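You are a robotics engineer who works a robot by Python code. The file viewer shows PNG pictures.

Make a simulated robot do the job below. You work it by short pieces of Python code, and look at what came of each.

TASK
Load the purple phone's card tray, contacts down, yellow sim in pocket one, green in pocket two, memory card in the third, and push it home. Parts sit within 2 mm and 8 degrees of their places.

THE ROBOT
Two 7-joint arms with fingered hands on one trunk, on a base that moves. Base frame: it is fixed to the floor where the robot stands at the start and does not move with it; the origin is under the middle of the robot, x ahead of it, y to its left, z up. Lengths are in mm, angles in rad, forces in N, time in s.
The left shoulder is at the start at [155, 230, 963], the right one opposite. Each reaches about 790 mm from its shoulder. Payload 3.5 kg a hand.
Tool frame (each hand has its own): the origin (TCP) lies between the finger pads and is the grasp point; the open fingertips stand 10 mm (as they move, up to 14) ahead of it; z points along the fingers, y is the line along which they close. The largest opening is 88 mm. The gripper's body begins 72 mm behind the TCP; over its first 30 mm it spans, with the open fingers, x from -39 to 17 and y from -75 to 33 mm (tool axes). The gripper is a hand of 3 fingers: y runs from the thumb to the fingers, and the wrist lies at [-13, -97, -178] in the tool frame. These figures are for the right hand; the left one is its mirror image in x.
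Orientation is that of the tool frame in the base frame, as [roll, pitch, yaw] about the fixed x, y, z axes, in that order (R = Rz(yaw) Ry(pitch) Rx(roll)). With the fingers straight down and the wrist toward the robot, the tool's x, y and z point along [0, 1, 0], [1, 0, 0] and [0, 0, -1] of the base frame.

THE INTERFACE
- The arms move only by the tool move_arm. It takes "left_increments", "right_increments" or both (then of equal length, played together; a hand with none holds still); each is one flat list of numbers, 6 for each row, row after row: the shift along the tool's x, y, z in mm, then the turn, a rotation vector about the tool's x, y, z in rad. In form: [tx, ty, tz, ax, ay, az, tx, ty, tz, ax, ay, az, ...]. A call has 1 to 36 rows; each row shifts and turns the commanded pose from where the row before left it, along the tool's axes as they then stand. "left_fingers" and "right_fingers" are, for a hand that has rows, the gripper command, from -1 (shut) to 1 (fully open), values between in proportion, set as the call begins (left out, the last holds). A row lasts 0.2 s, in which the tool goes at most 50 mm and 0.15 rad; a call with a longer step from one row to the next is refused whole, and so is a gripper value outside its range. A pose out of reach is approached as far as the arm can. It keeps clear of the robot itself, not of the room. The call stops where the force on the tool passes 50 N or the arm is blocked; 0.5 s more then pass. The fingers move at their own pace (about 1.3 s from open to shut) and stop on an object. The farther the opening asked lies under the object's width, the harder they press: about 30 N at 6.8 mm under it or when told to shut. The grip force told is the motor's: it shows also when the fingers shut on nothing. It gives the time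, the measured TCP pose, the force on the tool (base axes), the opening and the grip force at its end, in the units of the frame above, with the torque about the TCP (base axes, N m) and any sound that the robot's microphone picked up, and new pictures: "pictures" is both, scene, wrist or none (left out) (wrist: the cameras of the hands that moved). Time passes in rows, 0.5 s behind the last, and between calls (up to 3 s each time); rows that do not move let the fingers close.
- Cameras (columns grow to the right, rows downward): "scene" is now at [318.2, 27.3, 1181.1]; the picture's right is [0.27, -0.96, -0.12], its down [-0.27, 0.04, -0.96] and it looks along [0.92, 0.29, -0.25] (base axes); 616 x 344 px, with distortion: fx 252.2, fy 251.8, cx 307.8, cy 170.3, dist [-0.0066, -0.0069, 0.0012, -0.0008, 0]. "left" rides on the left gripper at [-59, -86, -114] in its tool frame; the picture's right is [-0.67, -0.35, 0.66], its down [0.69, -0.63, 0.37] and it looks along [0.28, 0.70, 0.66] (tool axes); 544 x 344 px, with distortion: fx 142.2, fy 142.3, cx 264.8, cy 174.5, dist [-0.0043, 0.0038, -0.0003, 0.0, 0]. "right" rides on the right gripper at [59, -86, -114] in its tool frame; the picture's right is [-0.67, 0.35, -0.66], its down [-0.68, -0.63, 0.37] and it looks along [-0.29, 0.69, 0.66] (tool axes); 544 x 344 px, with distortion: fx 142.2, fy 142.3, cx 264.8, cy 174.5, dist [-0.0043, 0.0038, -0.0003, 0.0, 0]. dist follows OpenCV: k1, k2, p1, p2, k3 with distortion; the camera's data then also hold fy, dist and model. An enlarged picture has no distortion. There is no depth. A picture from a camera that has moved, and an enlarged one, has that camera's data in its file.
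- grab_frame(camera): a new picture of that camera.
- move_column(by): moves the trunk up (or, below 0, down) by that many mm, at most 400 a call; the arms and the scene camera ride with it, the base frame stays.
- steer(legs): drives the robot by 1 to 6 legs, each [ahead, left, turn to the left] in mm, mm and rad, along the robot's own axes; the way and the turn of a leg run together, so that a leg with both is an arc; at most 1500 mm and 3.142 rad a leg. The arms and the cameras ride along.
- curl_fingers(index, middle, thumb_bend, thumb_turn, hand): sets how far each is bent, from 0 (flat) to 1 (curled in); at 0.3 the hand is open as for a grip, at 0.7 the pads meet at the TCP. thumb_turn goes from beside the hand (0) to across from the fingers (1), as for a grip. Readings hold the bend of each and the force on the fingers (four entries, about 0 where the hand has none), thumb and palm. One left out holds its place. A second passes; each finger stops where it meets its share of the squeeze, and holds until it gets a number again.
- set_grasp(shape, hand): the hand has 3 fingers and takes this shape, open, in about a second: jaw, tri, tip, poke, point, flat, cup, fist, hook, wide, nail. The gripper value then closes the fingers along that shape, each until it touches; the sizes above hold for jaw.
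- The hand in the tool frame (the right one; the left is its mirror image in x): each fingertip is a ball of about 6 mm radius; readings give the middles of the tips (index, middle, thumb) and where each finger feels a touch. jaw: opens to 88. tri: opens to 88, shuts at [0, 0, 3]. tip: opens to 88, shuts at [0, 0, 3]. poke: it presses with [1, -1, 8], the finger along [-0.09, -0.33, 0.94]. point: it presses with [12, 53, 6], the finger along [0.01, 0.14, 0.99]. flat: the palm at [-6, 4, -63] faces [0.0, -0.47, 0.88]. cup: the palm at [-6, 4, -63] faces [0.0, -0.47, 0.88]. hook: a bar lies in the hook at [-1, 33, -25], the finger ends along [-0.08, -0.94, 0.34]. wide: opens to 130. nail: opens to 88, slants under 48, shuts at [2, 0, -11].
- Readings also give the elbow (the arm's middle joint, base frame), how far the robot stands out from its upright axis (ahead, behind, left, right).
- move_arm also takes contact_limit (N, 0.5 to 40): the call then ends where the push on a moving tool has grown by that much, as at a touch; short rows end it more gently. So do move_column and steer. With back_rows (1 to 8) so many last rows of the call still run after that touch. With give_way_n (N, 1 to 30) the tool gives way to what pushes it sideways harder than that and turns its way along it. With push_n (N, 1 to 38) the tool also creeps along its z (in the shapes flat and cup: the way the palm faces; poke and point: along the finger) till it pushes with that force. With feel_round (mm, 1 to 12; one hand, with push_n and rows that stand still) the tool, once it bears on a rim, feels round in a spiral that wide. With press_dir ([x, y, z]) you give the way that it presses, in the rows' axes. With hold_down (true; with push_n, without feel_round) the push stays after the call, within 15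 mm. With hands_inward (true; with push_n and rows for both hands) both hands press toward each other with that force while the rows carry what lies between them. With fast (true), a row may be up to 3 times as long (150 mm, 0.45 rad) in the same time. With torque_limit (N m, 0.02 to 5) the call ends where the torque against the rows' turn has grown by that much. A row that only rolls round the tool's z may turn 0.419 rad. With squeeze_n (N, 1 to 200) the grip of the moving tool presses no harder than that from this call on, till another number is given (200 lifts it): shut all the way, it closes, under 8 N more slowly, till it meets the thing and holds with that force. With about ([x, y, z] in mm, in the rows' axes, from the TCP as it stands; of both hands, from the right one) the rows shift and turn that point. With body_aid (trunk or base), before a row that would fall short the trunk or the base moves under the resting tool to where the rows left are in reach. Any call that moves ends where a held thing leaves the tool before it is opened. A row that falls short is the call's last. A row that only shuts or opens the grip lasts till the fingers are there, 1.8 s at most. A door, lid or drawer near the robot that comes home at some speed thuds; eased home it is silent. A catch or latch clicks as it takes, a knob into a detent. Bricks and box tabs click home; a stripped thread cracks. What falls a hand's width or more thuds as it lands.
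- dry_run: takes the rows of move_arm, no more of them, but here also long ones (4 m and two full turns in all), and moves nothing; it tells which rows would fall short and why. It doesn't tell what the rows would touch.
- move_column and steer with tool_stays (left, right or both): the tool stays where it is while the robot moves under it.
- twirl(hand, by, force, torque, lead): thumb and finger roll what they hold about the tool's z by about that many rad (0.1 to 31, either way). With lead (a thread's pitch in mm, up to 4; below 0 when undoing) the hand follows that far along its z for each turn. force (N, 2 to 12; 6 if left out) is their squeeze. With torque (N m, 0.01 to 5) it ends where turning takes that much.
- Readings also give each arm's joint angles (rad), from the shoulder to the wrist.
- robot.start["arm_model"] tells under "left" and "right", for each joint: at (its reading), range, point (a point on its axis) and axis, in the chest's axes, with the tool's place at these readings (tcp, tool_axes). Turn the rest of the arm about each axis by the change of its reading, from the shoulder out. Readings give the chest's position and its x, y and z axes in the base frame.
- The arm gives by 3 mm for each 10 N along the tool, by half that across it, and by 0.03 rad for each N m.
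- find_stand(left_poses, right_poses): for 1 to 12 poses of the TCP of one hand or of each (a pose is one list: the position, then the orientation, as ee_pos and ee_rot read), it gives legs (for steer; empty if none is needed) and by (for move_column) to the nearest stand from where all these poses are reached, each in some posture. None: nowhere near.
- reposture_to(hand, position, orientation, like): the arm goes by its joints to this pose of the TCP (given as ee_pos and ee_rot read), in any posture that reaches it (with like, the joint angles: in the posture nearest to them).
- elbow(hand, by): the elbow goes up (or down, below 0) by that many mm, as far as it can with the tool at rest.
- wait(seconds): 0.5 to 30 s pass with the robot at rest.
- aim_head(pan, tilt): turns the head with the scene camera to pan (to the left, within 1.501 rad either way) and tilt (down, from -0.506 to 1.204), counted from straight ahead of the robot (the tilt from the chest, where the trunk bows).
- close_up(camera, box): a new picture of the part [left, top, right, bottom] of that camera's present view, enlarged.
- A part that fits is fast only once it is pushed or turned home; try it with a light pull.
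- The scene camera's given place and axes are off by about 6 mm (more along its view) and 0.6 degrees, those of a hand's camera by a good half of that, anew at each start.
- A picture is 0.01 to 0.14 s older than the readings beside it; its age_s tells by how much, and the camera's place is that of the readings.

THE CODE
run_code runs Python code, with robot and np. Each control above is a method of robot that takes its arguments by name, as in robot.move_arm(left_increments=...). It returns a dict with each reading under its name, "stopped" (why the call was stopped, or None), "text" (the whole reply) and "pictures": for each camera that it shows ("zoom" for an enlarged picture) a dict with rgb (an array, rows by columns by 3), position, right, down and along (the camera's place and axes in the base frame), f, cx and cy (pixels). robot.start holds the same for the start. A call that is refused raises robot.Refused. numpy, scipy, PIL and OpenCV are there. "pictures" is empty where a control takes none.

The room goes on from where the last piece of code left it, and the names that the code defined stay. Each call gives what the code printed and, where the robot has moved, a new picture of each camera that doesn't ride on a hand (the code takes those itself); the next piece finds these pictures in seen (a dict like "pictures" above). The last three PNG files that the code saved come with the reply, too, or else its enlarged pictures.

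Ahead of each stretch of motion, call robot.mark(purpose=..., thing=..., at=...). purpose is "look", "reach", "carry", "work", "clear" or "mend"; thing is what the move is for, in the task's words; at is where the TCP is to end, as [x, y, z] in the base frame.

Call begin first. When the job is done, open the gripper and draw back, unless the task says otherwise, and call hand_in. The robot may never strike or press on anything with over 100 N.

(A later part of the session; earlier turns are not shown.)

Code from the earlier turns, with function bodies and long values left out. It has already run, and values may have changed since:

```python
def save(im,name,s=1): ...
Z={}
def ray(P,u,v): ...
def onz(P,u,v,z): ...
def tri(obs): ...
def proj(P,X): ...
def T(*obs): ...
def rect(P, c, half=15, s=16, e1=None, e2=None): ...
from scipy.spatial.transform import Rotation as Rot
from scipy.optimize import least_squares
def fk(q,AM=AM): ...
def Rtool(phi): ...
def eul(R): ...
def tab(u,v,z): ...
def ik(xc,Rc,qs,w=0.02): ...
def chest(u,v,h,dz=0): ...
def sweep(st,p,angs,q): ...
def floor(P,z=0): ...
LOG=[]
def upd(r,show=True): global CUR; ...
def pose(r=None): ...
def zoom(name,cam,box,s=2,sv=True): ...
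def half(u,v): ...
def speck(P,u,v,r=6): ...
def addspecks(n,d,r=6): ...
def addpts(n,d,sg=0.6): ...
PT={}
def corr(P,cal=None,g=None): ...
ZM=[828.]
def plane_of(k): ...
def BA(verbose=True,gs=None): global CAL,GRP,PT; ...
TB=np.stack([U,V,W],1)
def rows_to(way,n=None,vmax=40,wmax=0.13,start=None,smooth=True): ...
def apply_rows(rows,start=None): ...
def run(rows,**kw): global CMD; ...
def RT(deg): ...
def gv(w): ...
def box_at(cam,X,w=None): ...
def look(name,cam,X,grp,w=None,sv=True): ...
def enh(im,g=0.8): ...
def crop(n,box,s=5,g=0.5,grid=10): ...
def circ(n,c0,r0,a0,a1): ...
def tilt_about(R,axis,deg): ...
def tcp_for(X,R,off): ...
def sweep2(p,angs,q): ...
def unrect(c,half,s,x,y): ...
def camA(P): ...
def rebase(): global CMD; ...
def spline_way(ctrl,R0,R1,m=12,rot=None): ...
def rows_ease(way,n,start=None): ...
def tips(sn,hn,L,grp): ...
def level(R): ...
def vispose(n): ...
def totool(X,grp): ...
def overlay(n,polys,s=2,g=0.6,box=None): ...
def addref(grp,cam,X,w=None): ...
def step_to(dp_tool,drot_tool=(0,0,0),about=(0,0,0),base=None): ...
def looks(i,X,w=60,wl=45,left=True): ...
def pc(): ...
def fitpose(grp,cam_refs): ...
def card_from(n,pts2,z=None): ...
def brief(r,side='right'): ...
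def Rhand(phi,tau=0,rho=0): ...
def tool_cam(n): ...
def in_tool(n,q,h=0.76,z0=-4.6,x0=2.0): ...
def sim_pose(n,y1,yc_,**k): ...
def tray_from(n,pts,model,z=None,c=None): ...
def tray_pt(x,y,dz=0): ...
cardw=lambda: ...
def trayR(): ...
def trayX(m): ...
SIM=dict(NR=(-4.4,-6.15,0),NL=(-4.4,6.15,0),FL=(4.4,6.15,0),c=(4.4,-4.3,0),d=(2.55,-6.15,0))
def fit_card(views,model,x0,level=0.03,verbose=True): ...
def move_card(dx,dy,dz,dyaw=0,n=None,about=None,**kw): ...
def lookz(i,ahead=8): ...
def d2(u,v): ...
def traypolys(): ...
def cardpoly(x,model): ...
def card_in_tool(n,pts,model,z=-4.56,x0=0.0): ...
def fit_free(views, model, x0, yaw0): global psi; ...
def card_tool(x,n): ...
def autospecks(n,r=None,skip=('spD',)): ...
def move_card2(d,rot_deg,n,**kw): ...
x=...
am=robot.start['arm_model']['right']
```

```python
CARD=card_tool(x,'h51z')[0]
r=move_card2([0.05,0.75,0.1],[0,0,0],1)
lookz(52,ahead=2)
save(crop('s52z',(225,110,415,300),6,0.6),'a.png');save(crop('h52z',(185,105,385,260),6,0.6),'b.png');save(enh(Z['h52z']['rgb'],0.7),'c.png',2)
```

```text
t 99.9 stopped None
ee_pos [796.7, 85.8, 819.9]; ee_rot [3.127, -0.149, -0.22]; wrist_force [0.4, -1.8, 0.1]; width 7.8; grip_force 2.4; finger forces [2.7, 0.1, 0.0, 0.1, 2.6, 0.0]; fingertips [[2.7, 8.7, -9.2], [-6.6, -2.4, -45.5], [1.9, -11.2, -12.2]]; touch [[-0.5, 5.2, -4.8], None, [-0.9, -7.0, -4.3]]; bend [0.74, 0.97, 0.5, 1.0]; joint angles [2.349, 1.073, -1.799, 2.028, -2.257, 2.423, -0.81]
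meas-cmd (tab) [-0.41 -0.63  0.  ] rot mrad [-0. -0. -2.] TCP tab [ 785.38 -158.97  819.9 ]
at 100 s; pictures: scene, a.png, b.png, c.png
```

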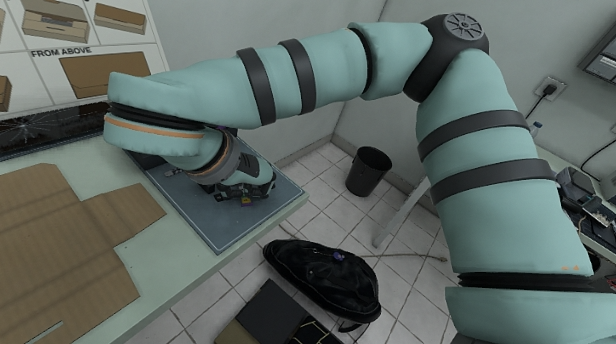

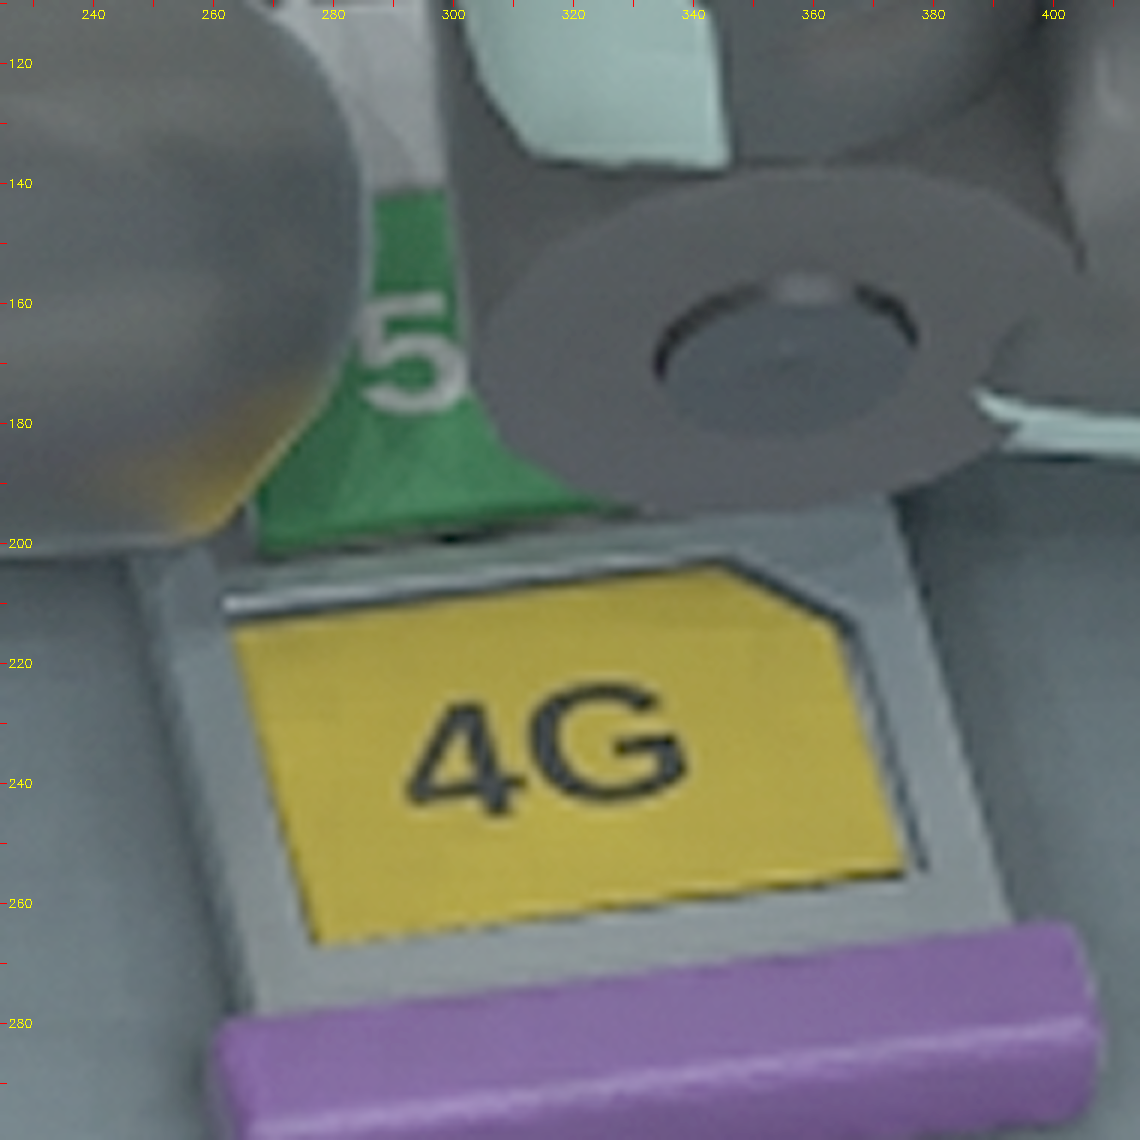

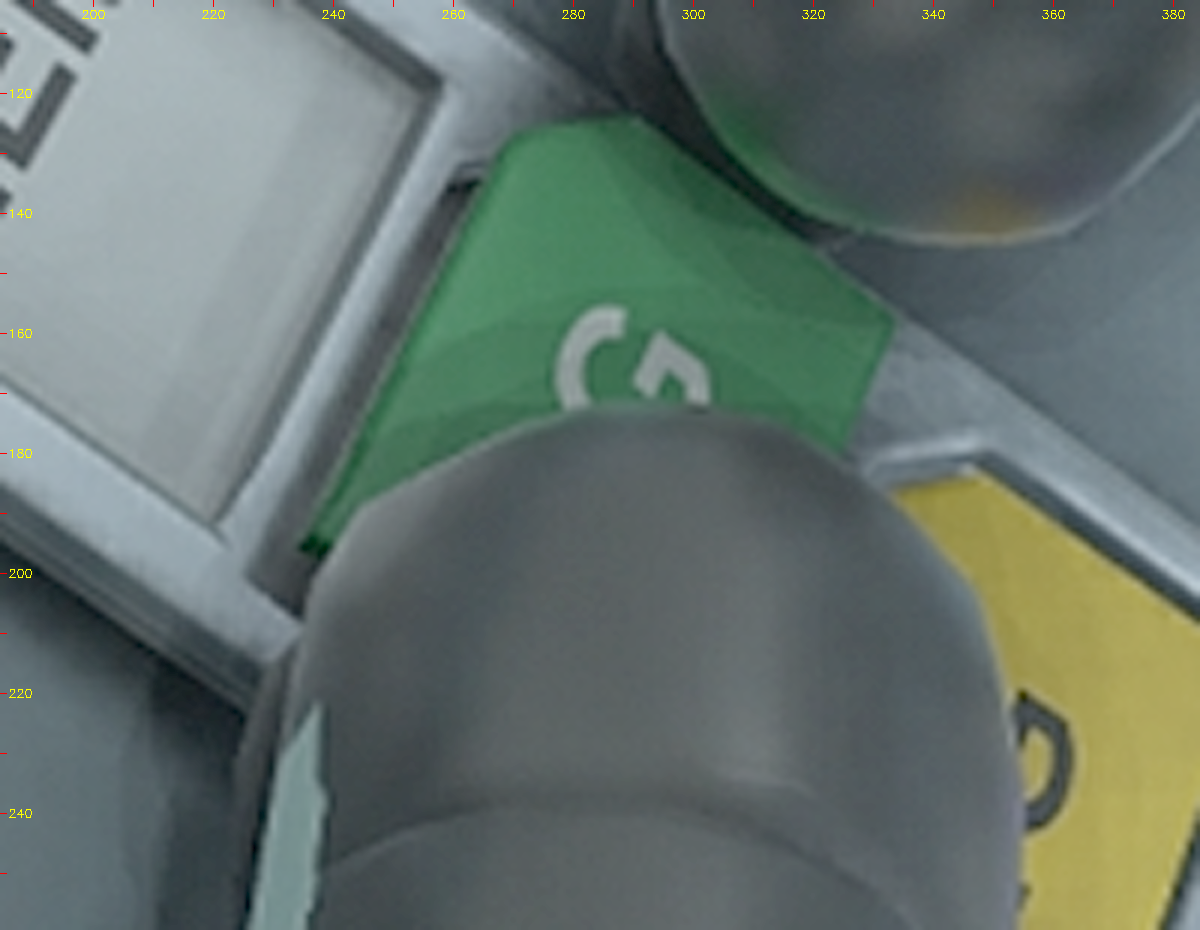

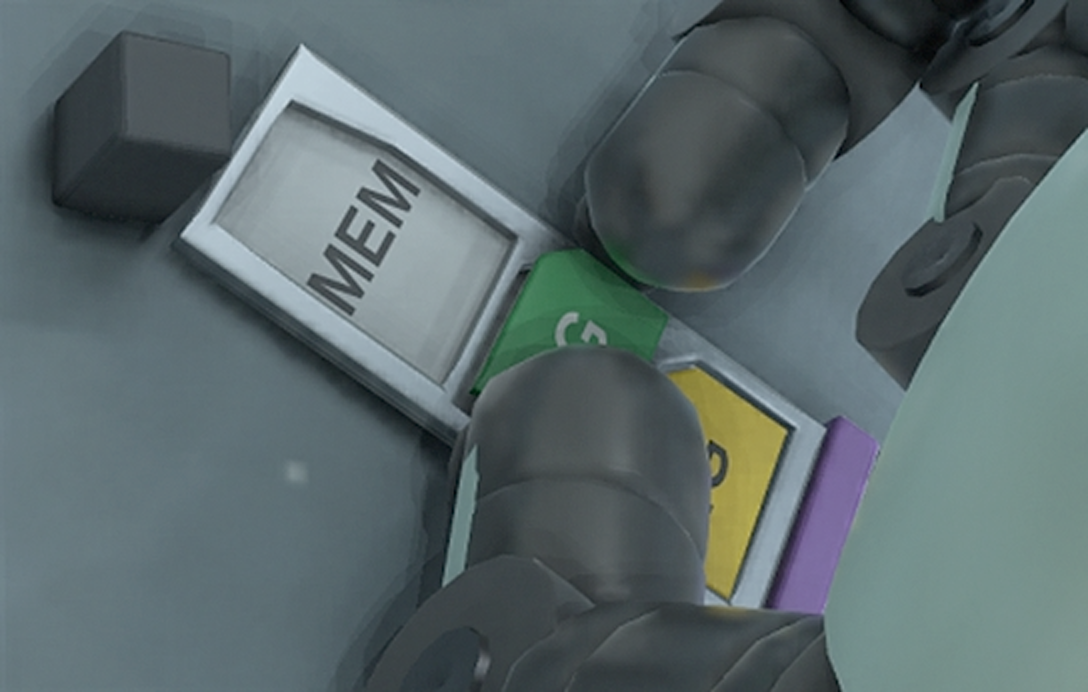

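```python
r=move_card2([0.0,0.25,0.0],[0,0,0],2)
lookz(53,ahead=2)
save(crop('s53z',(225,110,415,300),6,0.6),'a.png');save(crop('h53z',(185,105,385,260),6,0.6),'b.png');save(enh(Z['h53z']['rgb'],0.7),'c.png',2)
```

```text
t 100.6 stopped None
ee_pos [798.2, 86.1, 820.1]; ee_rot [3.127, -0.149, -0.22]; wrist_force [0.0, -0.6, 0.2]; width 7.8; grip_force 2.7; finger forces [2.7, 0.0, 0.0, 0.1, 2.7, 0.1]; fingertips [[2.7, 8.7, -9.2], [-6.6, -2.4, -45.5], [1.9, -11.2, -12.2]]; touch [[-1.2, 5.2, -5.6], None, [-0.5, -6.8, -3.9]]; bend [0.74, 0.97, 0.5, 1.0]; joint angles [2.349, 1.07, -1.799, 2.023, -2.257, 2.423, -0.812]
meas-cmd (tab) [ 1.4  -0.39  0.2 ] rot mrad [-0. -0. -0.] TCP tab [ 786.9  -159.14  820.1 ]
at 101 s; pictures: scene, a.png, b.png, c.png
```

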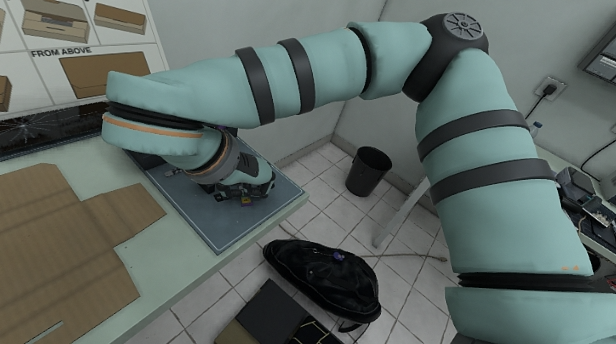

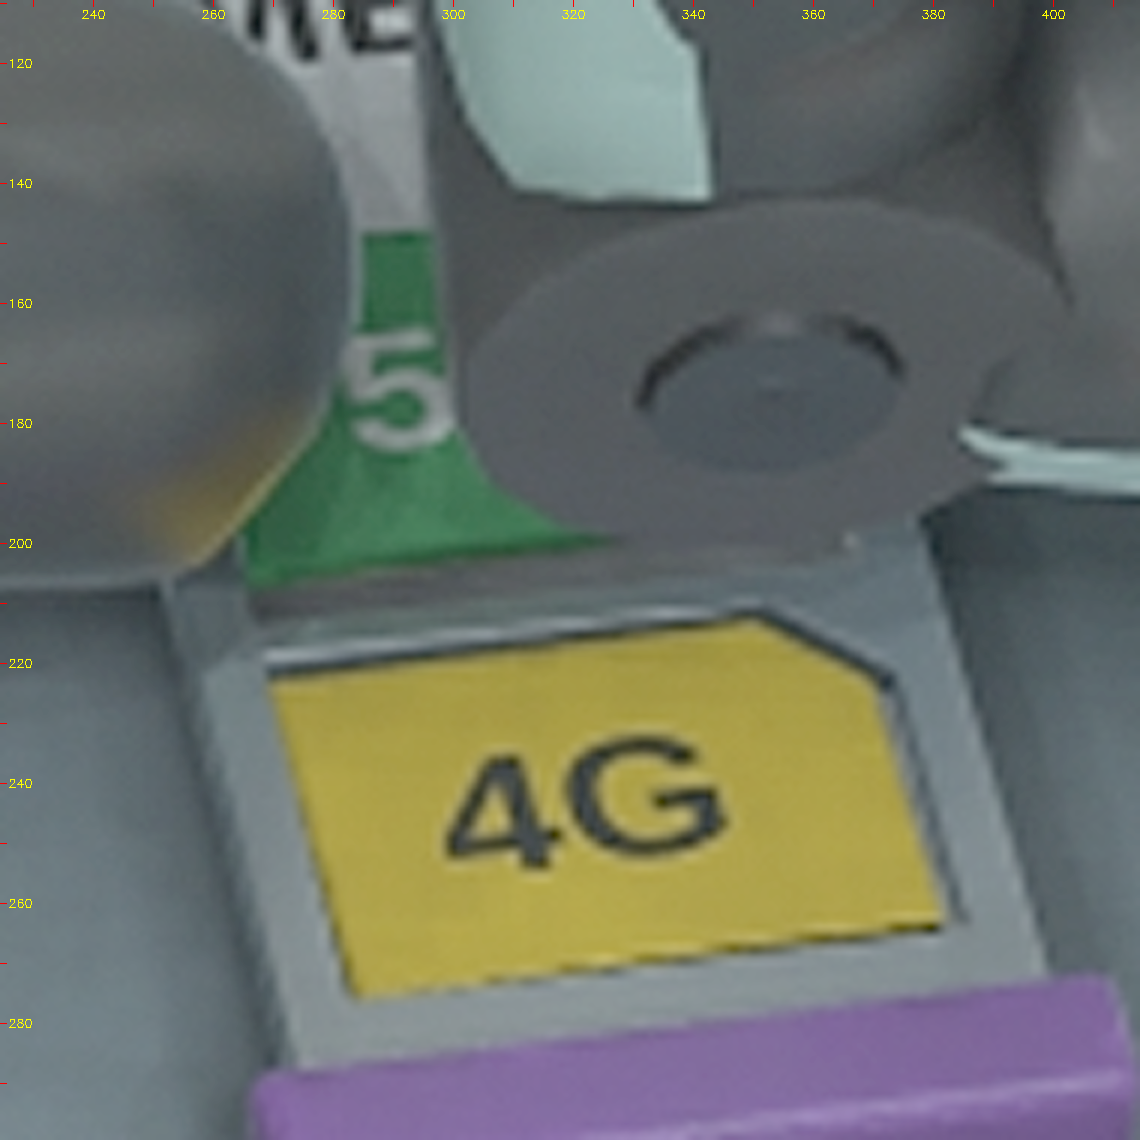

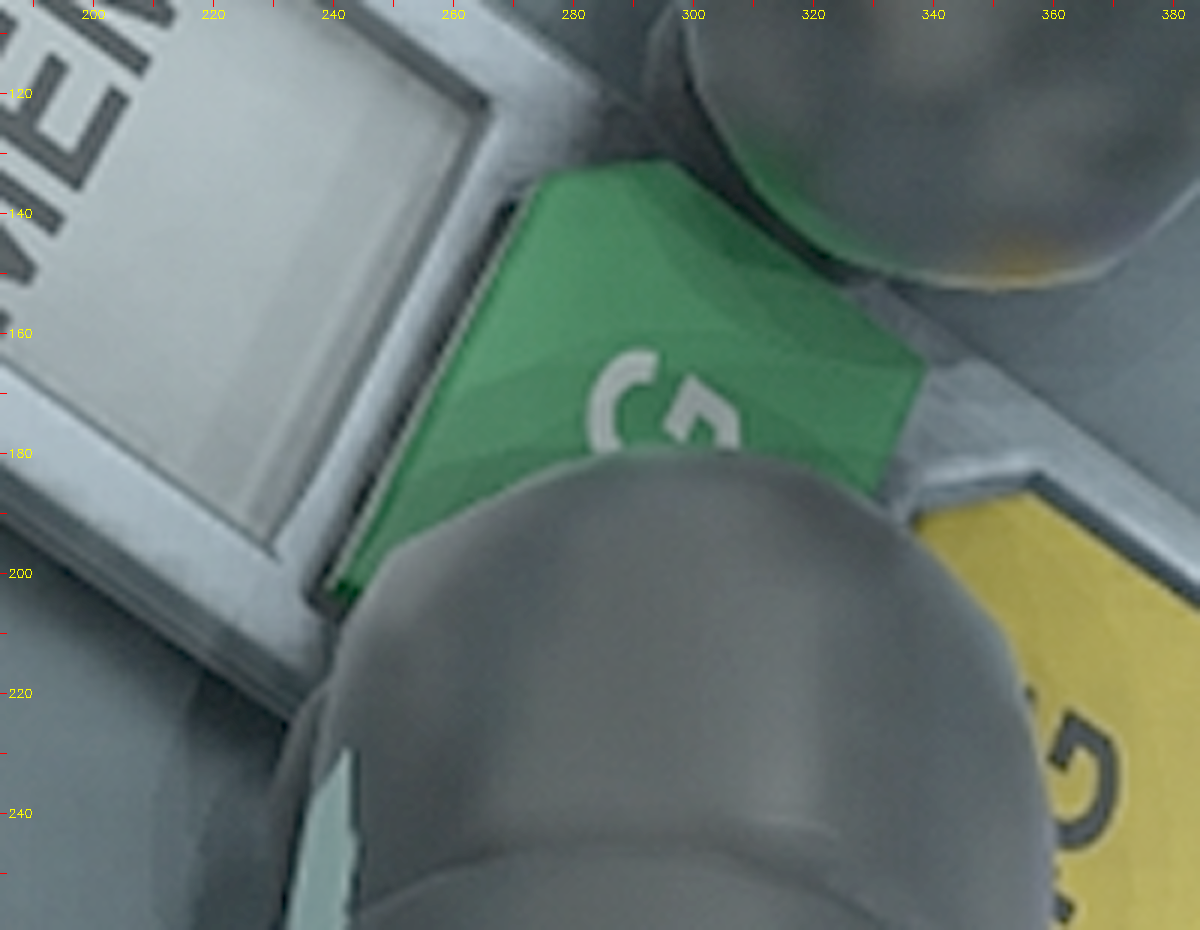

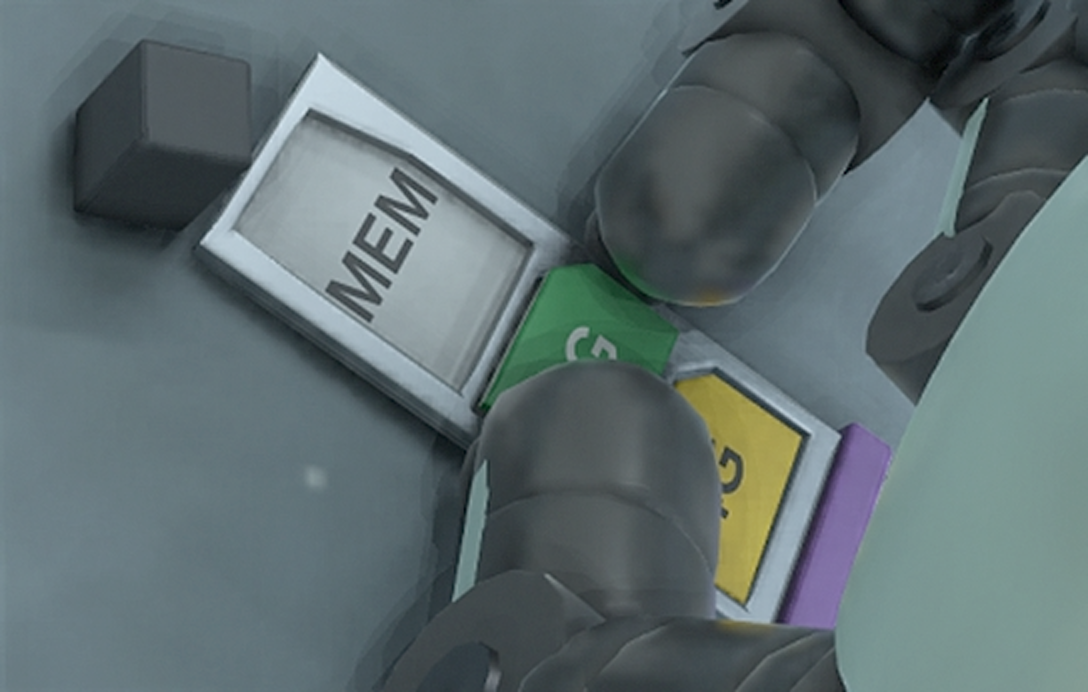

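```python
autospecks('h53z');autospecks('s53z')
x=fit_card({'h53z':({'FR':(319,53),'FL':(199,244),'MFR':(308,108),'MFL':(231,232),'MNR':d2(266.5,121.5),'MNL':d2(229.5,196.5),'b1NR':(812,433),'b2FL':d2(235,203.5),'b1NL':(747,610)},{'FL':d2(242.5,200.5),'c':d2(275.5,133.5),'d':d2(295.5,131),'NR':d2(338.7,165.5),('NR','NL'):d2(330,186.5)}),
 's53z':({'b1NL':d2(282.5,276.3),'b1NR':d2(385.7,263.3),'b1FL':d2(268.3,218),'b2NL':d2(267,213),'b2NR':d2(368,201.7)},{'NL':d2(265,204),('NL','NR'):d2(317,198.7),('c','FL'):d2(290,148)})},SIM,[16.8,0,2],level=0.3)
for k,q in SIM.items(): print(k,(x[:3]+Rot.from_rotvec(x[3:6]).as_matrix()@np.array(q,float)).round(2))
```

```text
h53z [('spC', -2.7, -2.3)]
s53z [('spC', 0.0, -7.5)]
card in tray [17.1   0.33  1.31] deg [-0.8 -1.8 -0.7] sd [0.04 0.06 0.07] [0.5 0.5 0.3]
{('h53z', 'FR'): [-0.1, -1.0], ('h53z', 'FL'): [0.5, -0.7], ('h53z', 'MFR'): [-0.3, -1.9], ('h53z', 'MFL'): [0.8, -2.6], ('h53z', 'MNR'): [2.4, -0.0], ('h53z', 'MNL'): [2.0, -0.2], ('h53z', 'b1NR'): [-2.0, 0.8], ('h53z', 'b2FL'): [-1.9, 2.7], ('h53z', 'b1NL'): [-0.8, -2.1], ('h53z', 'card', 'FL'): [-1.1, 0.9], ('h53z', 'card', 'c'): [2.1, -0.7], ('h53z', 'card', 'd'): [-2.2, 0.5], ('h53z', 'card', 'NR'): [0.8, 1.4], ('h53z', 'card', ('NR', 'NL')): [-0.2], ('s53z', 'b1NL'): [-1.6, -1.1], ('s53z', 'b1NR'): [0.0, 0.9], ('s53z', 'b1FL'): [-1.8, -0.6], ('s53z', 'b2NL'): [-1.5, -0.1], ('s53z', 'b2NR'): [1.5, 0.7], ('s53z', 'card', 'NL'): [1.9, -0.2], ('s53z', 'card', ('NL', 'NR')): [0.3], ('s53z', 'card', ('c', 'FL')): [-1.0]}
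NR [12.62 -5.77  1.25]
NL [12.78  6.53  1.09]
FL [21.57  6.42  1.37]
c [21.44 -4.03  1.51]
d [19.57 -5.86  1.47]
at 101 s; pictures: none, as the robot has not moved
```

```python
p,R=pose();rebase()
robot.mark(purpose='clear',thing='green sim',at=[float(a) for a in p])
r=run([0.]*12,right_fingers=gv(12))
lookz(54,ahead=2)
save(crop('s54z',(225,110,415,300),6,0.6),'a.png');save(crop('h54z',(185,105,385,260),6,0.6),'b.png');save(enh(Z['h54z']['rgb'],0.7),'c.png',2)
```

```text
t 101.6 stopped None
ee_pos [798.2, 86.0, 820.1]; ee_rot [3.127, -0.149, -0.22]; wrist_force [-0.7, -0.5, 1.0]; mean force [-0.09, 0.03, -0.31]; width 11.6; grip_force 0.1; finger forces [0.0, 0.1, 0.0, 0.1, 0.0, 0.0]; fingertips [[3.3, 11.5, -9.1], [-7.1, -3.2, -40.7], [1.9, -12.8, -11.8]]; bend [0.73, 0.94, 0.5, 1.0]; joint angles [2.349, 1.07, -1.799, 2.023, -2.257, 2.423, -0.812]
meas-cmd (tab) [-0.03 -0.1   0.  ] rot mrad [0. 0. 0.] TCP tab [ 786.87 -159.24  820.1 ]
at 102 s; pictures: scene, a.png, b.png, c.png
```

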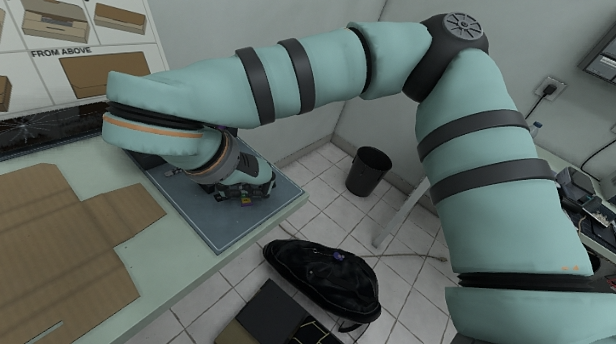

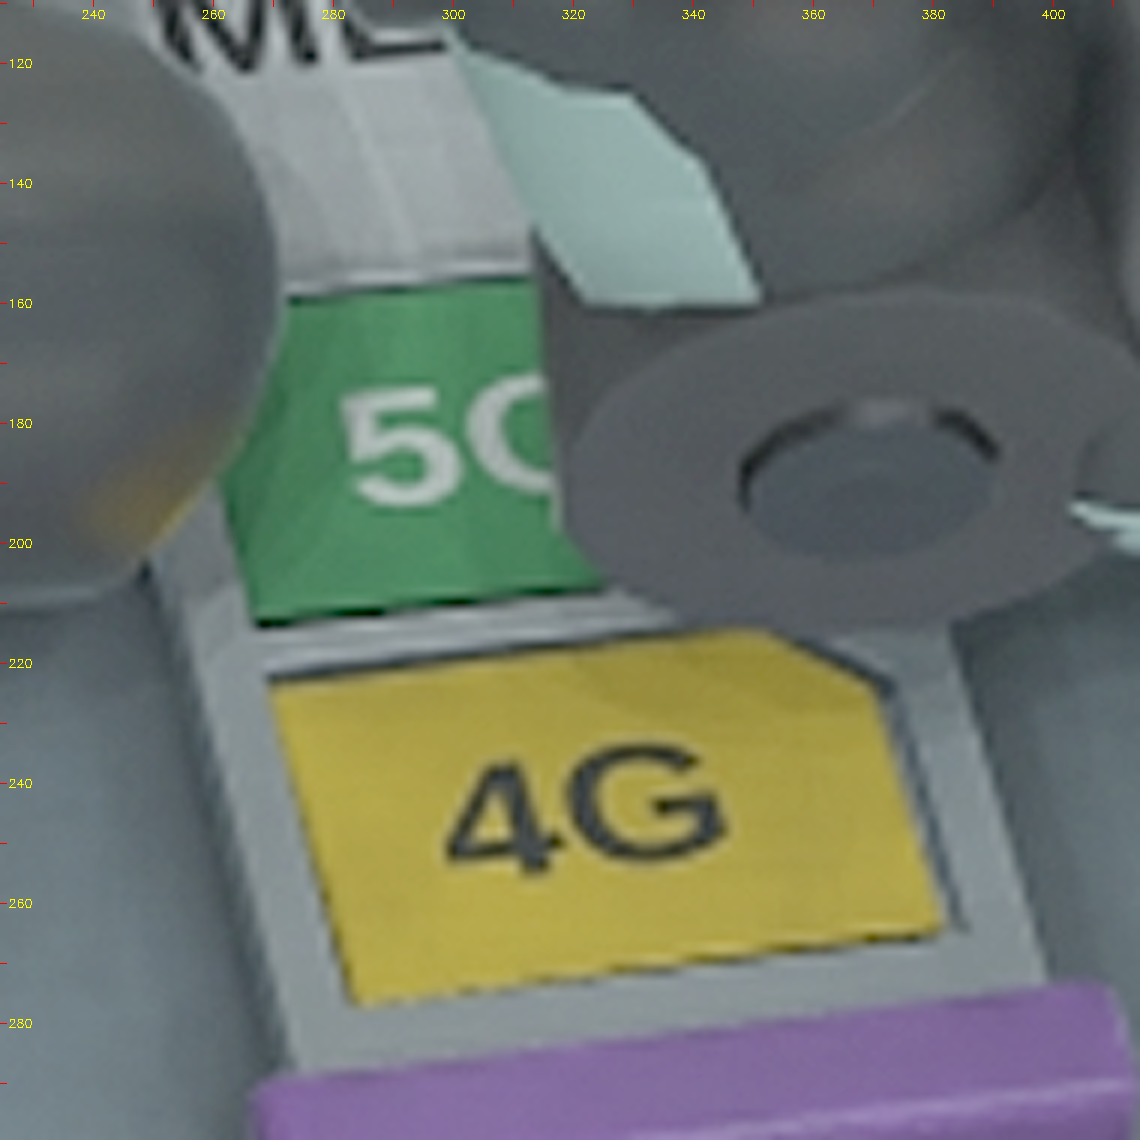

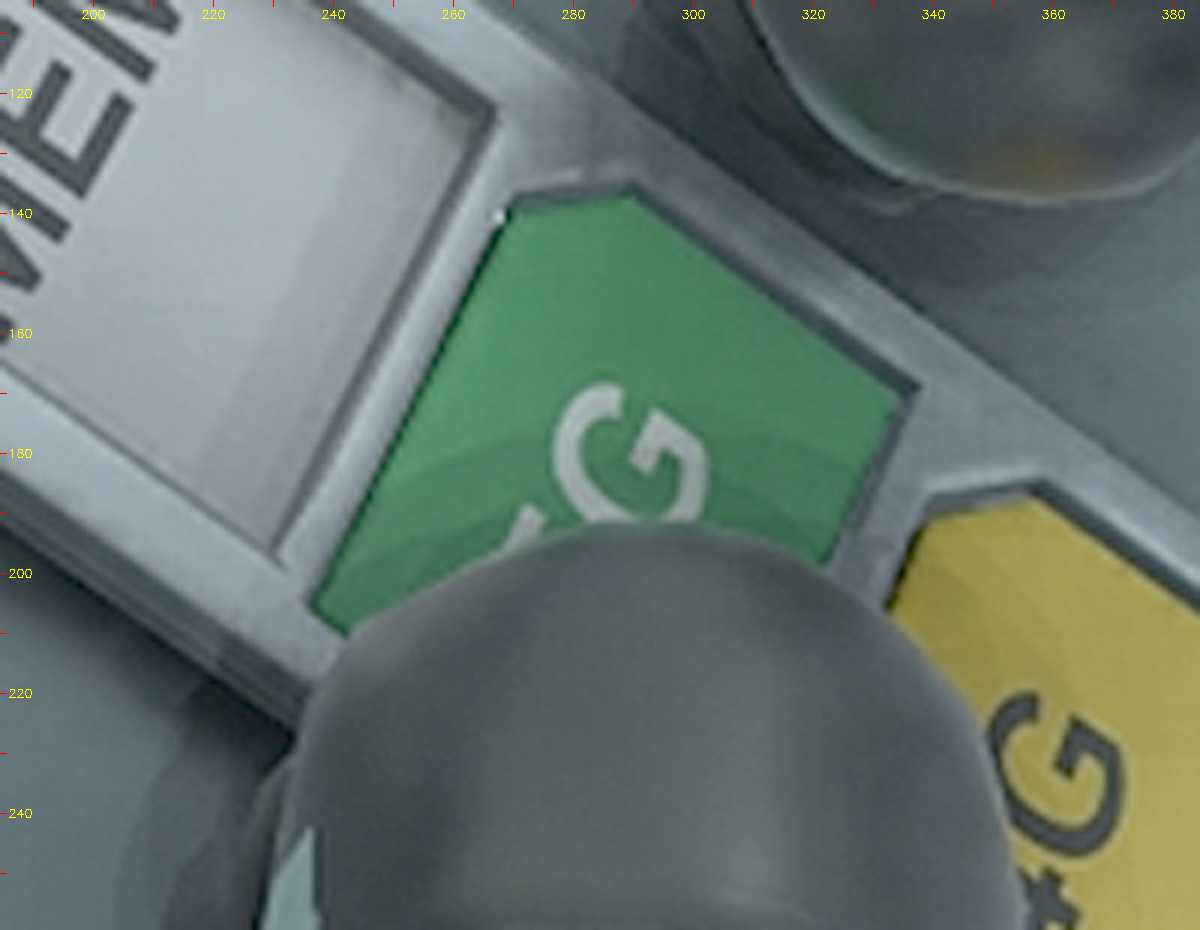

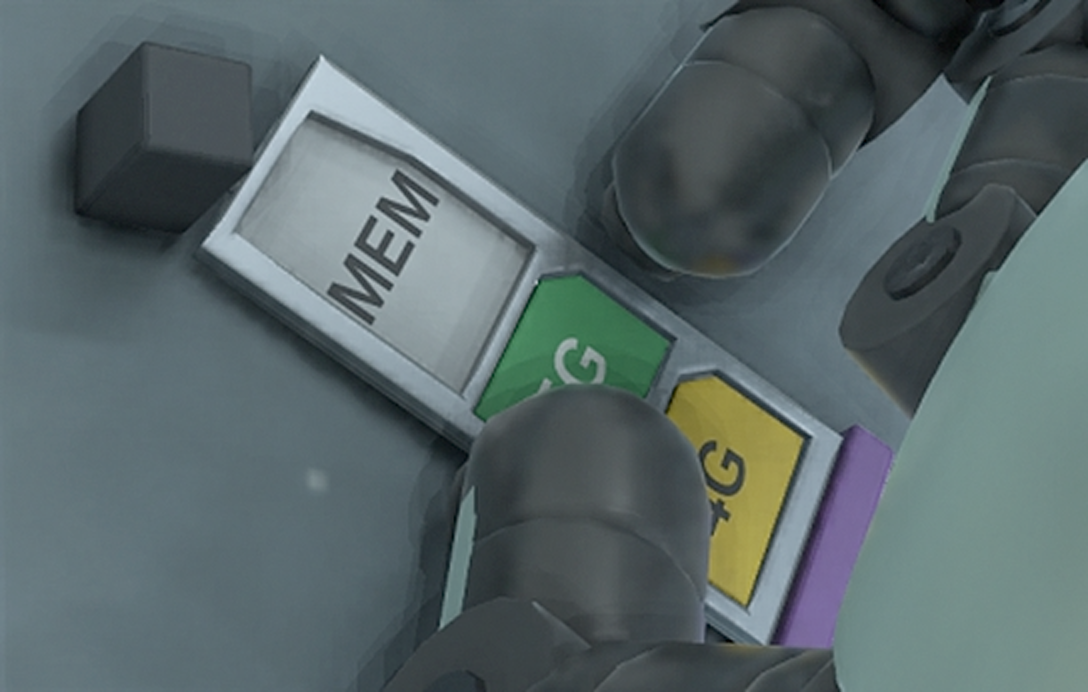

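```python
p,R=pose()
look('h54i','right',p+R@np.array([3,28,-22]),'R54',w=75,sv=False);look('h54t','right',p+R@np.array([3,-28,-18]),'R54',w=70,sv=False)
look('s54w','scene',p+R@np.array([0,5,-15]),'S54',w=110,sv=False)
save(enh(Z['h54i']['rgb'],0.6),'a.png',2);save(enh(Z['h54t']['rgb'],0.6),'b.png',2);save(enh(Z['s54w']['rgb'],0.6),'c.png',2)
print(CUR['right_fingertips'])
```

```text
[[3.3, 11.5, -9.1], [-7.1, -3.2, -40.7], [1.9, -12.8, -11.8]]
at 102 s; pictures: a.png, b.png, c.png
```

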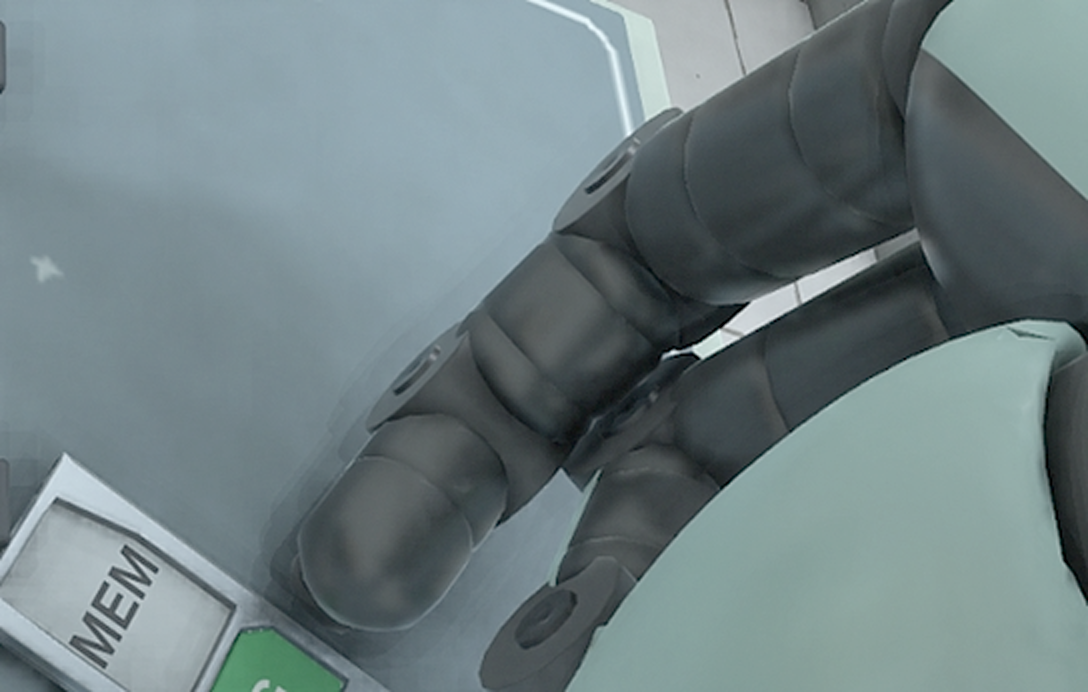

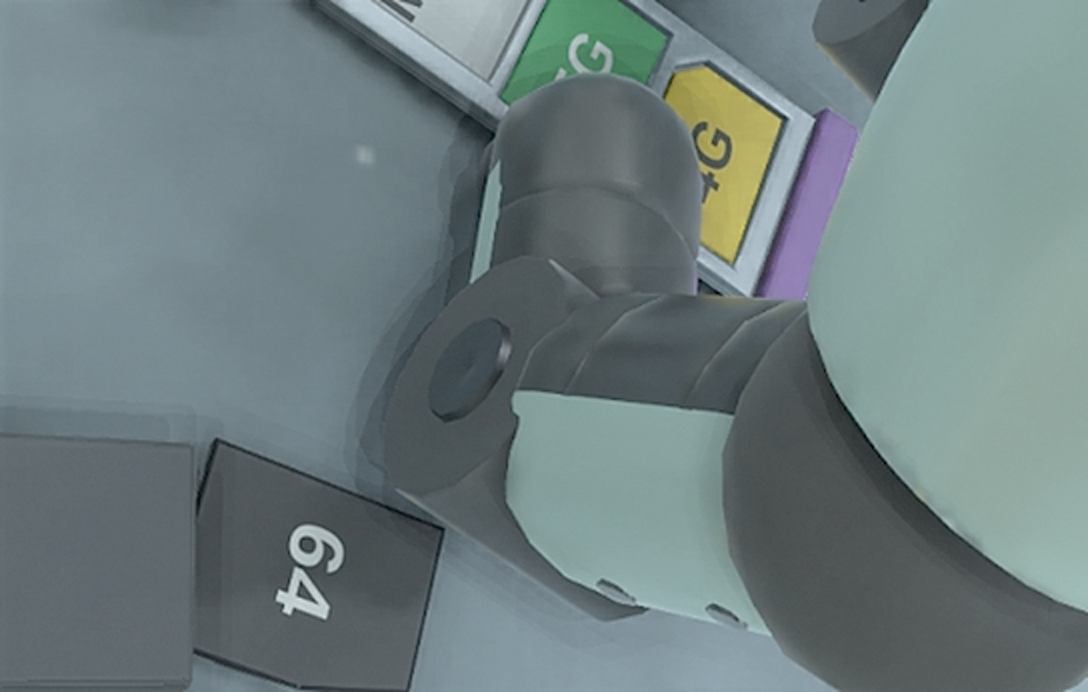

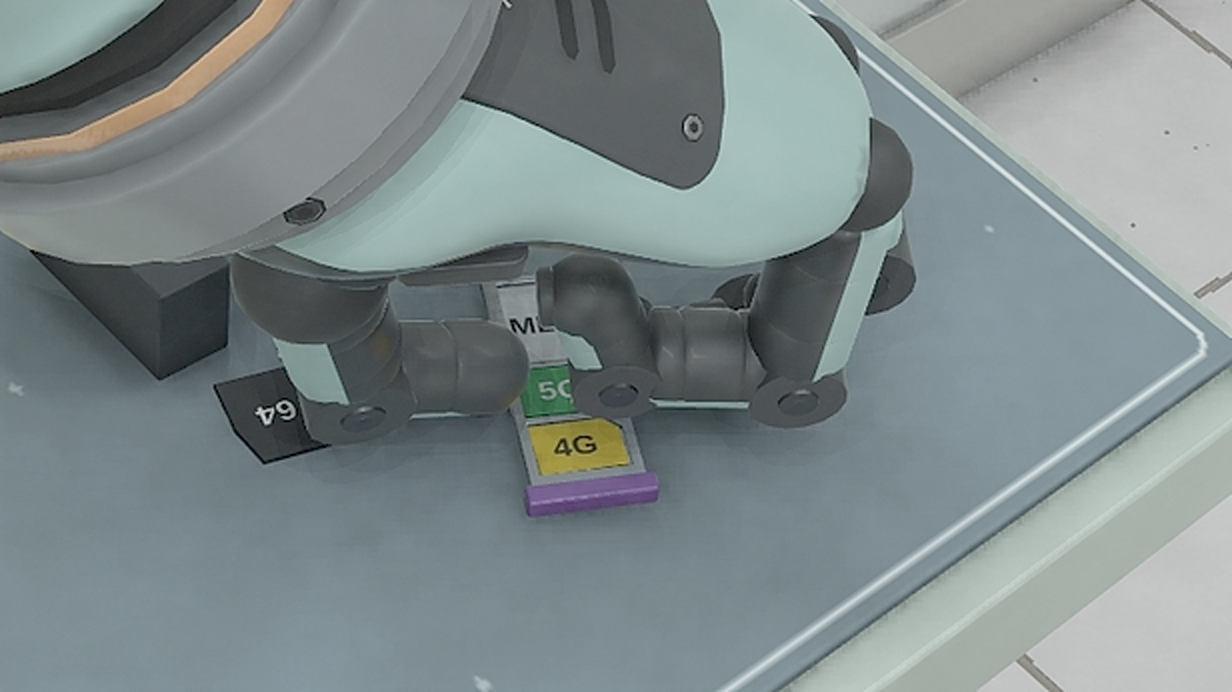

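```python
for n in ('h54z','s54z','h54t','s54w','h54i'): autospecks(n)
x=fit_card({'h54z':({'FR':(321,55),'FL':(201,246),'MFR':(310,110),'MFL':(233,234),'MNR':d2(267.5,122.5),'MNL':d2(230.5,197.5),'b1NR':(814,435),'b2FL':d2(235.5,205),'b1NL':(748,612),'b2NR':d2(338.5,169)},{'FL':d2(236,205),'c':d2(269.5,139.5),'d':d2(289.5,137),'NR':d2(334,171.5)}),
 's54z':({'b1NL':d2(282.5,277.3),'b1NR':d2(385.7,264.3),'b1FL':d2(268.3,219),'b2NL':d2(267,214.5)},{'NL':d2(266.5,212.7),('NL','NR'):d2(322,206),('c','FL'):d2(290,157.5)})},SIM,[16.8,0,0],level=0.3)
pv,Rv=vispose('h54z')
def tray_ray(n,q):
    o_,d_=ray(corr(Z[n]),*half(*q));return (o_-pv)@Rv,d_@Rv
def joint(qh,nh,qs,xc):
    oh,dh=tray_ray(nh,qh);os_,ds=tray_ray('s54w',qs)
    def f(a):
        A=np.array([xc+a[2],a[0],a[1]]);B=np.array([xc-a[2],a[0],a[1]])
        return np.r_[np.cross(A-oh,dh),np.cross(B-os_,ds)]
    s=least_squares(f,[0,-15,9]);return s.x.round(1),np.abs(s.fun).max().round(2)
print('thumb IP',joint((468,367),'h54t',(362,417),2.2))
print('mid DIP',joint((545,620),'h54i',(617,395),-7.1),'mid PIP',joint((640,410),'h54i',(797,402),-7.1))
for nm,q in (('idx DIP',(417,372)),('idx PIP',(612,168))):
    oh,dh=tray_ray('h54i',q)
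    print(nm,[ (oh+dh*(xx-oh[0])/dh[0]).round(1).tolist() for xx in (9,10,11,12,13)])
oh,dh=tray_ray('h54i',(385,548));print('tip',[(oh+dh*(xx-oh[0])/dh[0]).round(1).tolist() for xx in (2,3,4)])
Q=corr(Z['h54t'])
for k,q in {'m2':(216,439),'m3':(445,530),'m4':(410,690)}.items(): print(k,(onz(Q,*half(*q),ZM[0]+0.7)@TB).round(2),(PT[k]@TB).round(2))
print(((PT['bNR']-tray_pt(0,0))@trayR()).round(1),((PT['bNL']-tray_pt(0,0))@trayR()).round(1),((PT['bFR']-tray_pt(0,0))@trayR()).round(1))
```

```text
h54z [('spC', -1.7, -1.6)]
s54z []
h54t [('spC', -1.7, -1.5)]
s54w [('spG', 0.0, 0.1)]
h54i [('spE', -0.9, -0.3)]
card in tray [17.1   0.13 -0.25] deg [-0.4  0.1 -1.2] sd [0.04 0.06 0.07] [0.5 0.6 0.3]
{('h54z', 'FR'): [-0.2, -0.9], ('h54z', 'FL'): [0.3, -0.6], ('h54z', 'MFR'): [-0.5, -1.7], ('h54z', 'MFL'): [0.6, -2.4], ('h54z', 'MNR'): [2.0, 0.4], ('h54z', 'MNL'): [1.5, 0.1], ('h54z', 'b1NR'): [-2.7, 1.5], ('h54z', 'b2FL'): [-1.5, 2.1], ('h54z', 'b1NL'): [-0.7, -1.4], ('h54z', 'b2NR'): [0.6, 0.0], ('h54z', 'card', 'FL'): [-0.7, 1.4], ('h54z', 'card', 'c'): [2.4, -1.0], ('h54z', 'card', 'd'): [-1.6, 0.2], ('h54z', 'card', 'NR'): [-0.1, -0.1], ('s54z', 'b1NL'): [-0.5, -0.5], ('s54z', 'b1NR'): [1.0, 1.3], ('s54z', 'b1FL'): [-0.7, 0.1], ('s54z', 'b2NL'): [-0.5, -0.4], ('s54z', 'card', 'NL'): [0.3, -1.6], ('s54z', 'card', ('NL', 'NR')): [-1.3], ('s54z', 'card', ('c', 'FL')): [-0.0]}
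thumb IP (array([-28.9, -10. ,   3.8]), np.float64(2.35))
mid DIP (array([  1. , -26.8,   6.5]), np.float64(0.97)) mid PIP (array([ 25.3, -24.5,   6.5]), np.float64(3.08))
idx DIP [[9.0, 22.4, -15.0], [10.0, 20.2, -17.0], [11.0, 17.9, -19.1], [12.0, 15.6, -21.1], [13.0, 13.3, -23.1]]
idx PIP [[9.0, 38.9, -29.0], [10.0, 36.3, -30.7], [11.0, 33.7, -32.5], [12.0, 31.1, -34.2], [13.0, 28.4, -36.0]]
tip [[2.0, 12.5, -9.4], [3.0, 10.7, -11.3], [4.0, 8.9, -13.2]]
m2 [ 813.84 -133.02  823.07] [ 813.66 -132.95  822.96]
m3 [ 799.56 -128.53  823.07] [ 799.6  -128.63  822.6 ]
m4 [ 802.2  -119.95  823.07] [ 802.09 -119.8   822.79]
[31.8 43.4 15.1] [26.6 52.5 15.4] [58.  57.8 15.2]
at 102 s; pictures: none, as the robot has not moved
```

```python
M0=tab(808,-126.3,ZM[0]+0.7)
look('h54m','right',M0,'R54',w=30,sv=False);look('s54m','scene',M0,'S54',w=24,sv=False)
save(enh(Z['h54m']['rgb'],0.6),'a.png',2);save(enh(Z['s54m']['rgb'],0.6),'b.png',2)
save(enh(rect(corr(Z['h54z']),tray_pt(30,0),half=(12,10),s=30,e1=trayR()[:,0],e2=trayR()[:,1]),0.7),'c.png')
```

```text
at 102 s; pictures: a.png, b.png, c.png
```

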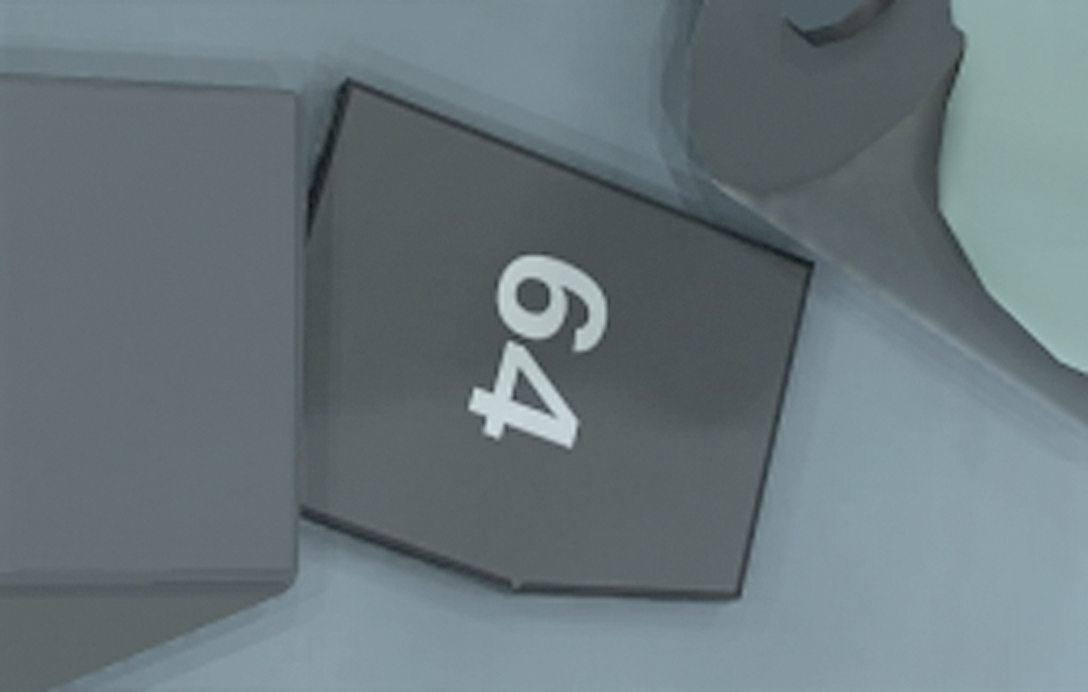

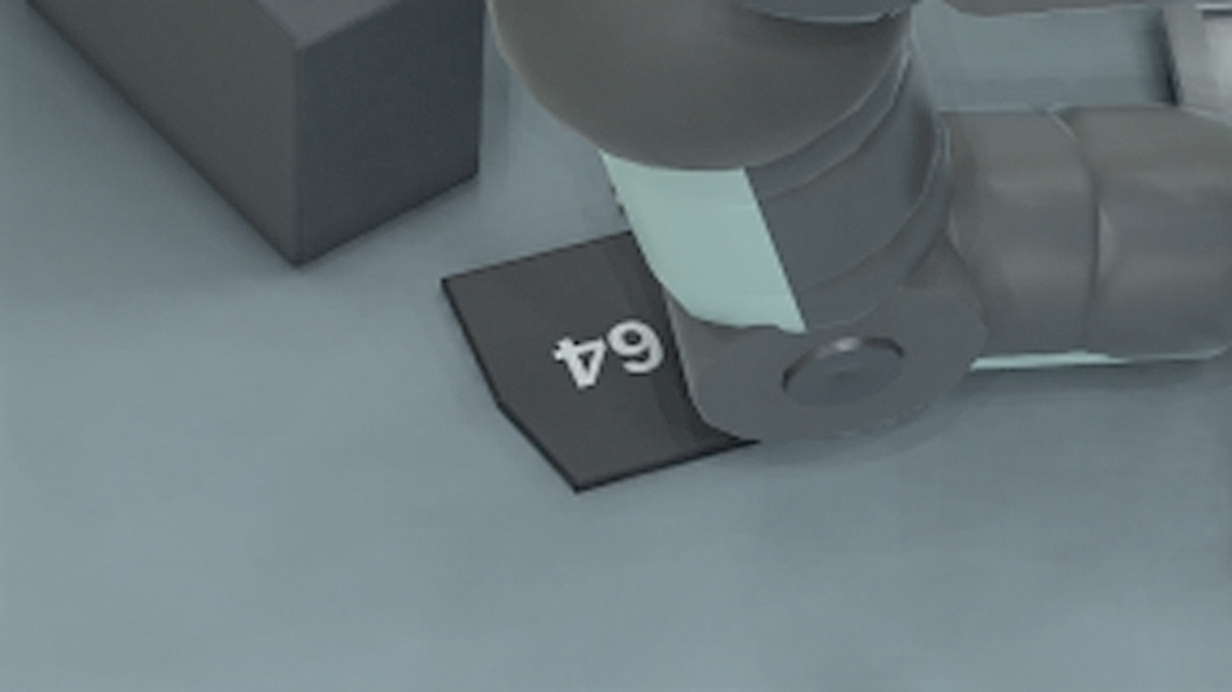

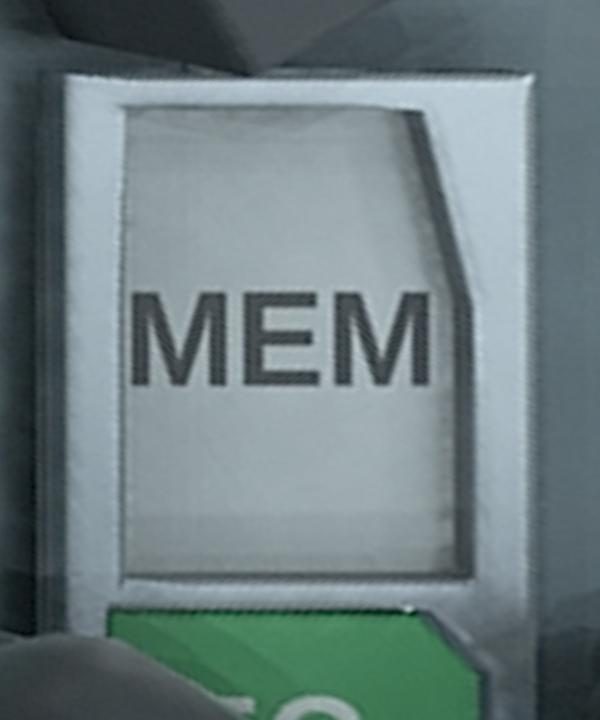

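```python
Qh,Qs=corr(Z['h54m']),corr(Z['s54m'])
for k,(a,b) in {'m5':((516,582),(499,399)),'m4':((739,594),(578,486))}.items():
    X,e=tri([(Qh,*half(*a)),(Qs,*half(*b))]);print(k,(X@TB).round(2),e)
zt=ZM[0]+0.8
W_={k:onz(Qh,*half(*q),zt)@TB for k,q in {'m2':(351,83),'m3':(811,264),'m4':(739,594),'m5':(516,582)}.items()}
S_={k:onz(Qs,*half(*q),zt)@TB for k,q in {'m1':(443,280),'m5':(499,399),'m4':(578,486)}.items()}
print({k:v.round(2).tolist() for k,v in W_.items()},{k:v.round(2).tolist() for k,v in S_.items()})
e=W_['m3']-W_['m2'];L=np.linalg.norm(e);e/=L;f=np.array([e[1],-e[0],0]);print('len',L,'heading',np.degrees(np.arctan2(e[1],e[0])))
m1=S_['m1']-S_['m5']+W_['m5']
for k,v in {**W_,'m1':m1}.items(): print(k,round((v-W_['m2'])@e,2),round((v-W_['m2'])@f,2))
```

```text
m5 [ 808.87 -120.17  822.86] [0.13, 0.13]
m4 [ 802.15 -119.87  822.74] [0.1, 0.1]
{'m2': [813.76, -132.95, 823.17], 'm3': [799.68, -128.58, 823.17], 'm4': [802.34, -119.9, 823.17], 'm5': [808.97, -120.25, 823.17]} {'m1': [816.64, -122.3, 823.17], 'm5': [808.68, -119.87, 823.17], 'm4': [801.88, -119.54, 823.17]}
len 14.741480771597242 heading 162.75449737164556
m2 0.0 0.0
m3 14.74 -0.0
m4 14.77 9.08
m5 8.34 10.71
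m1 0.01 10.75
at 102 s; pictures: none, as the robot has not moved
```

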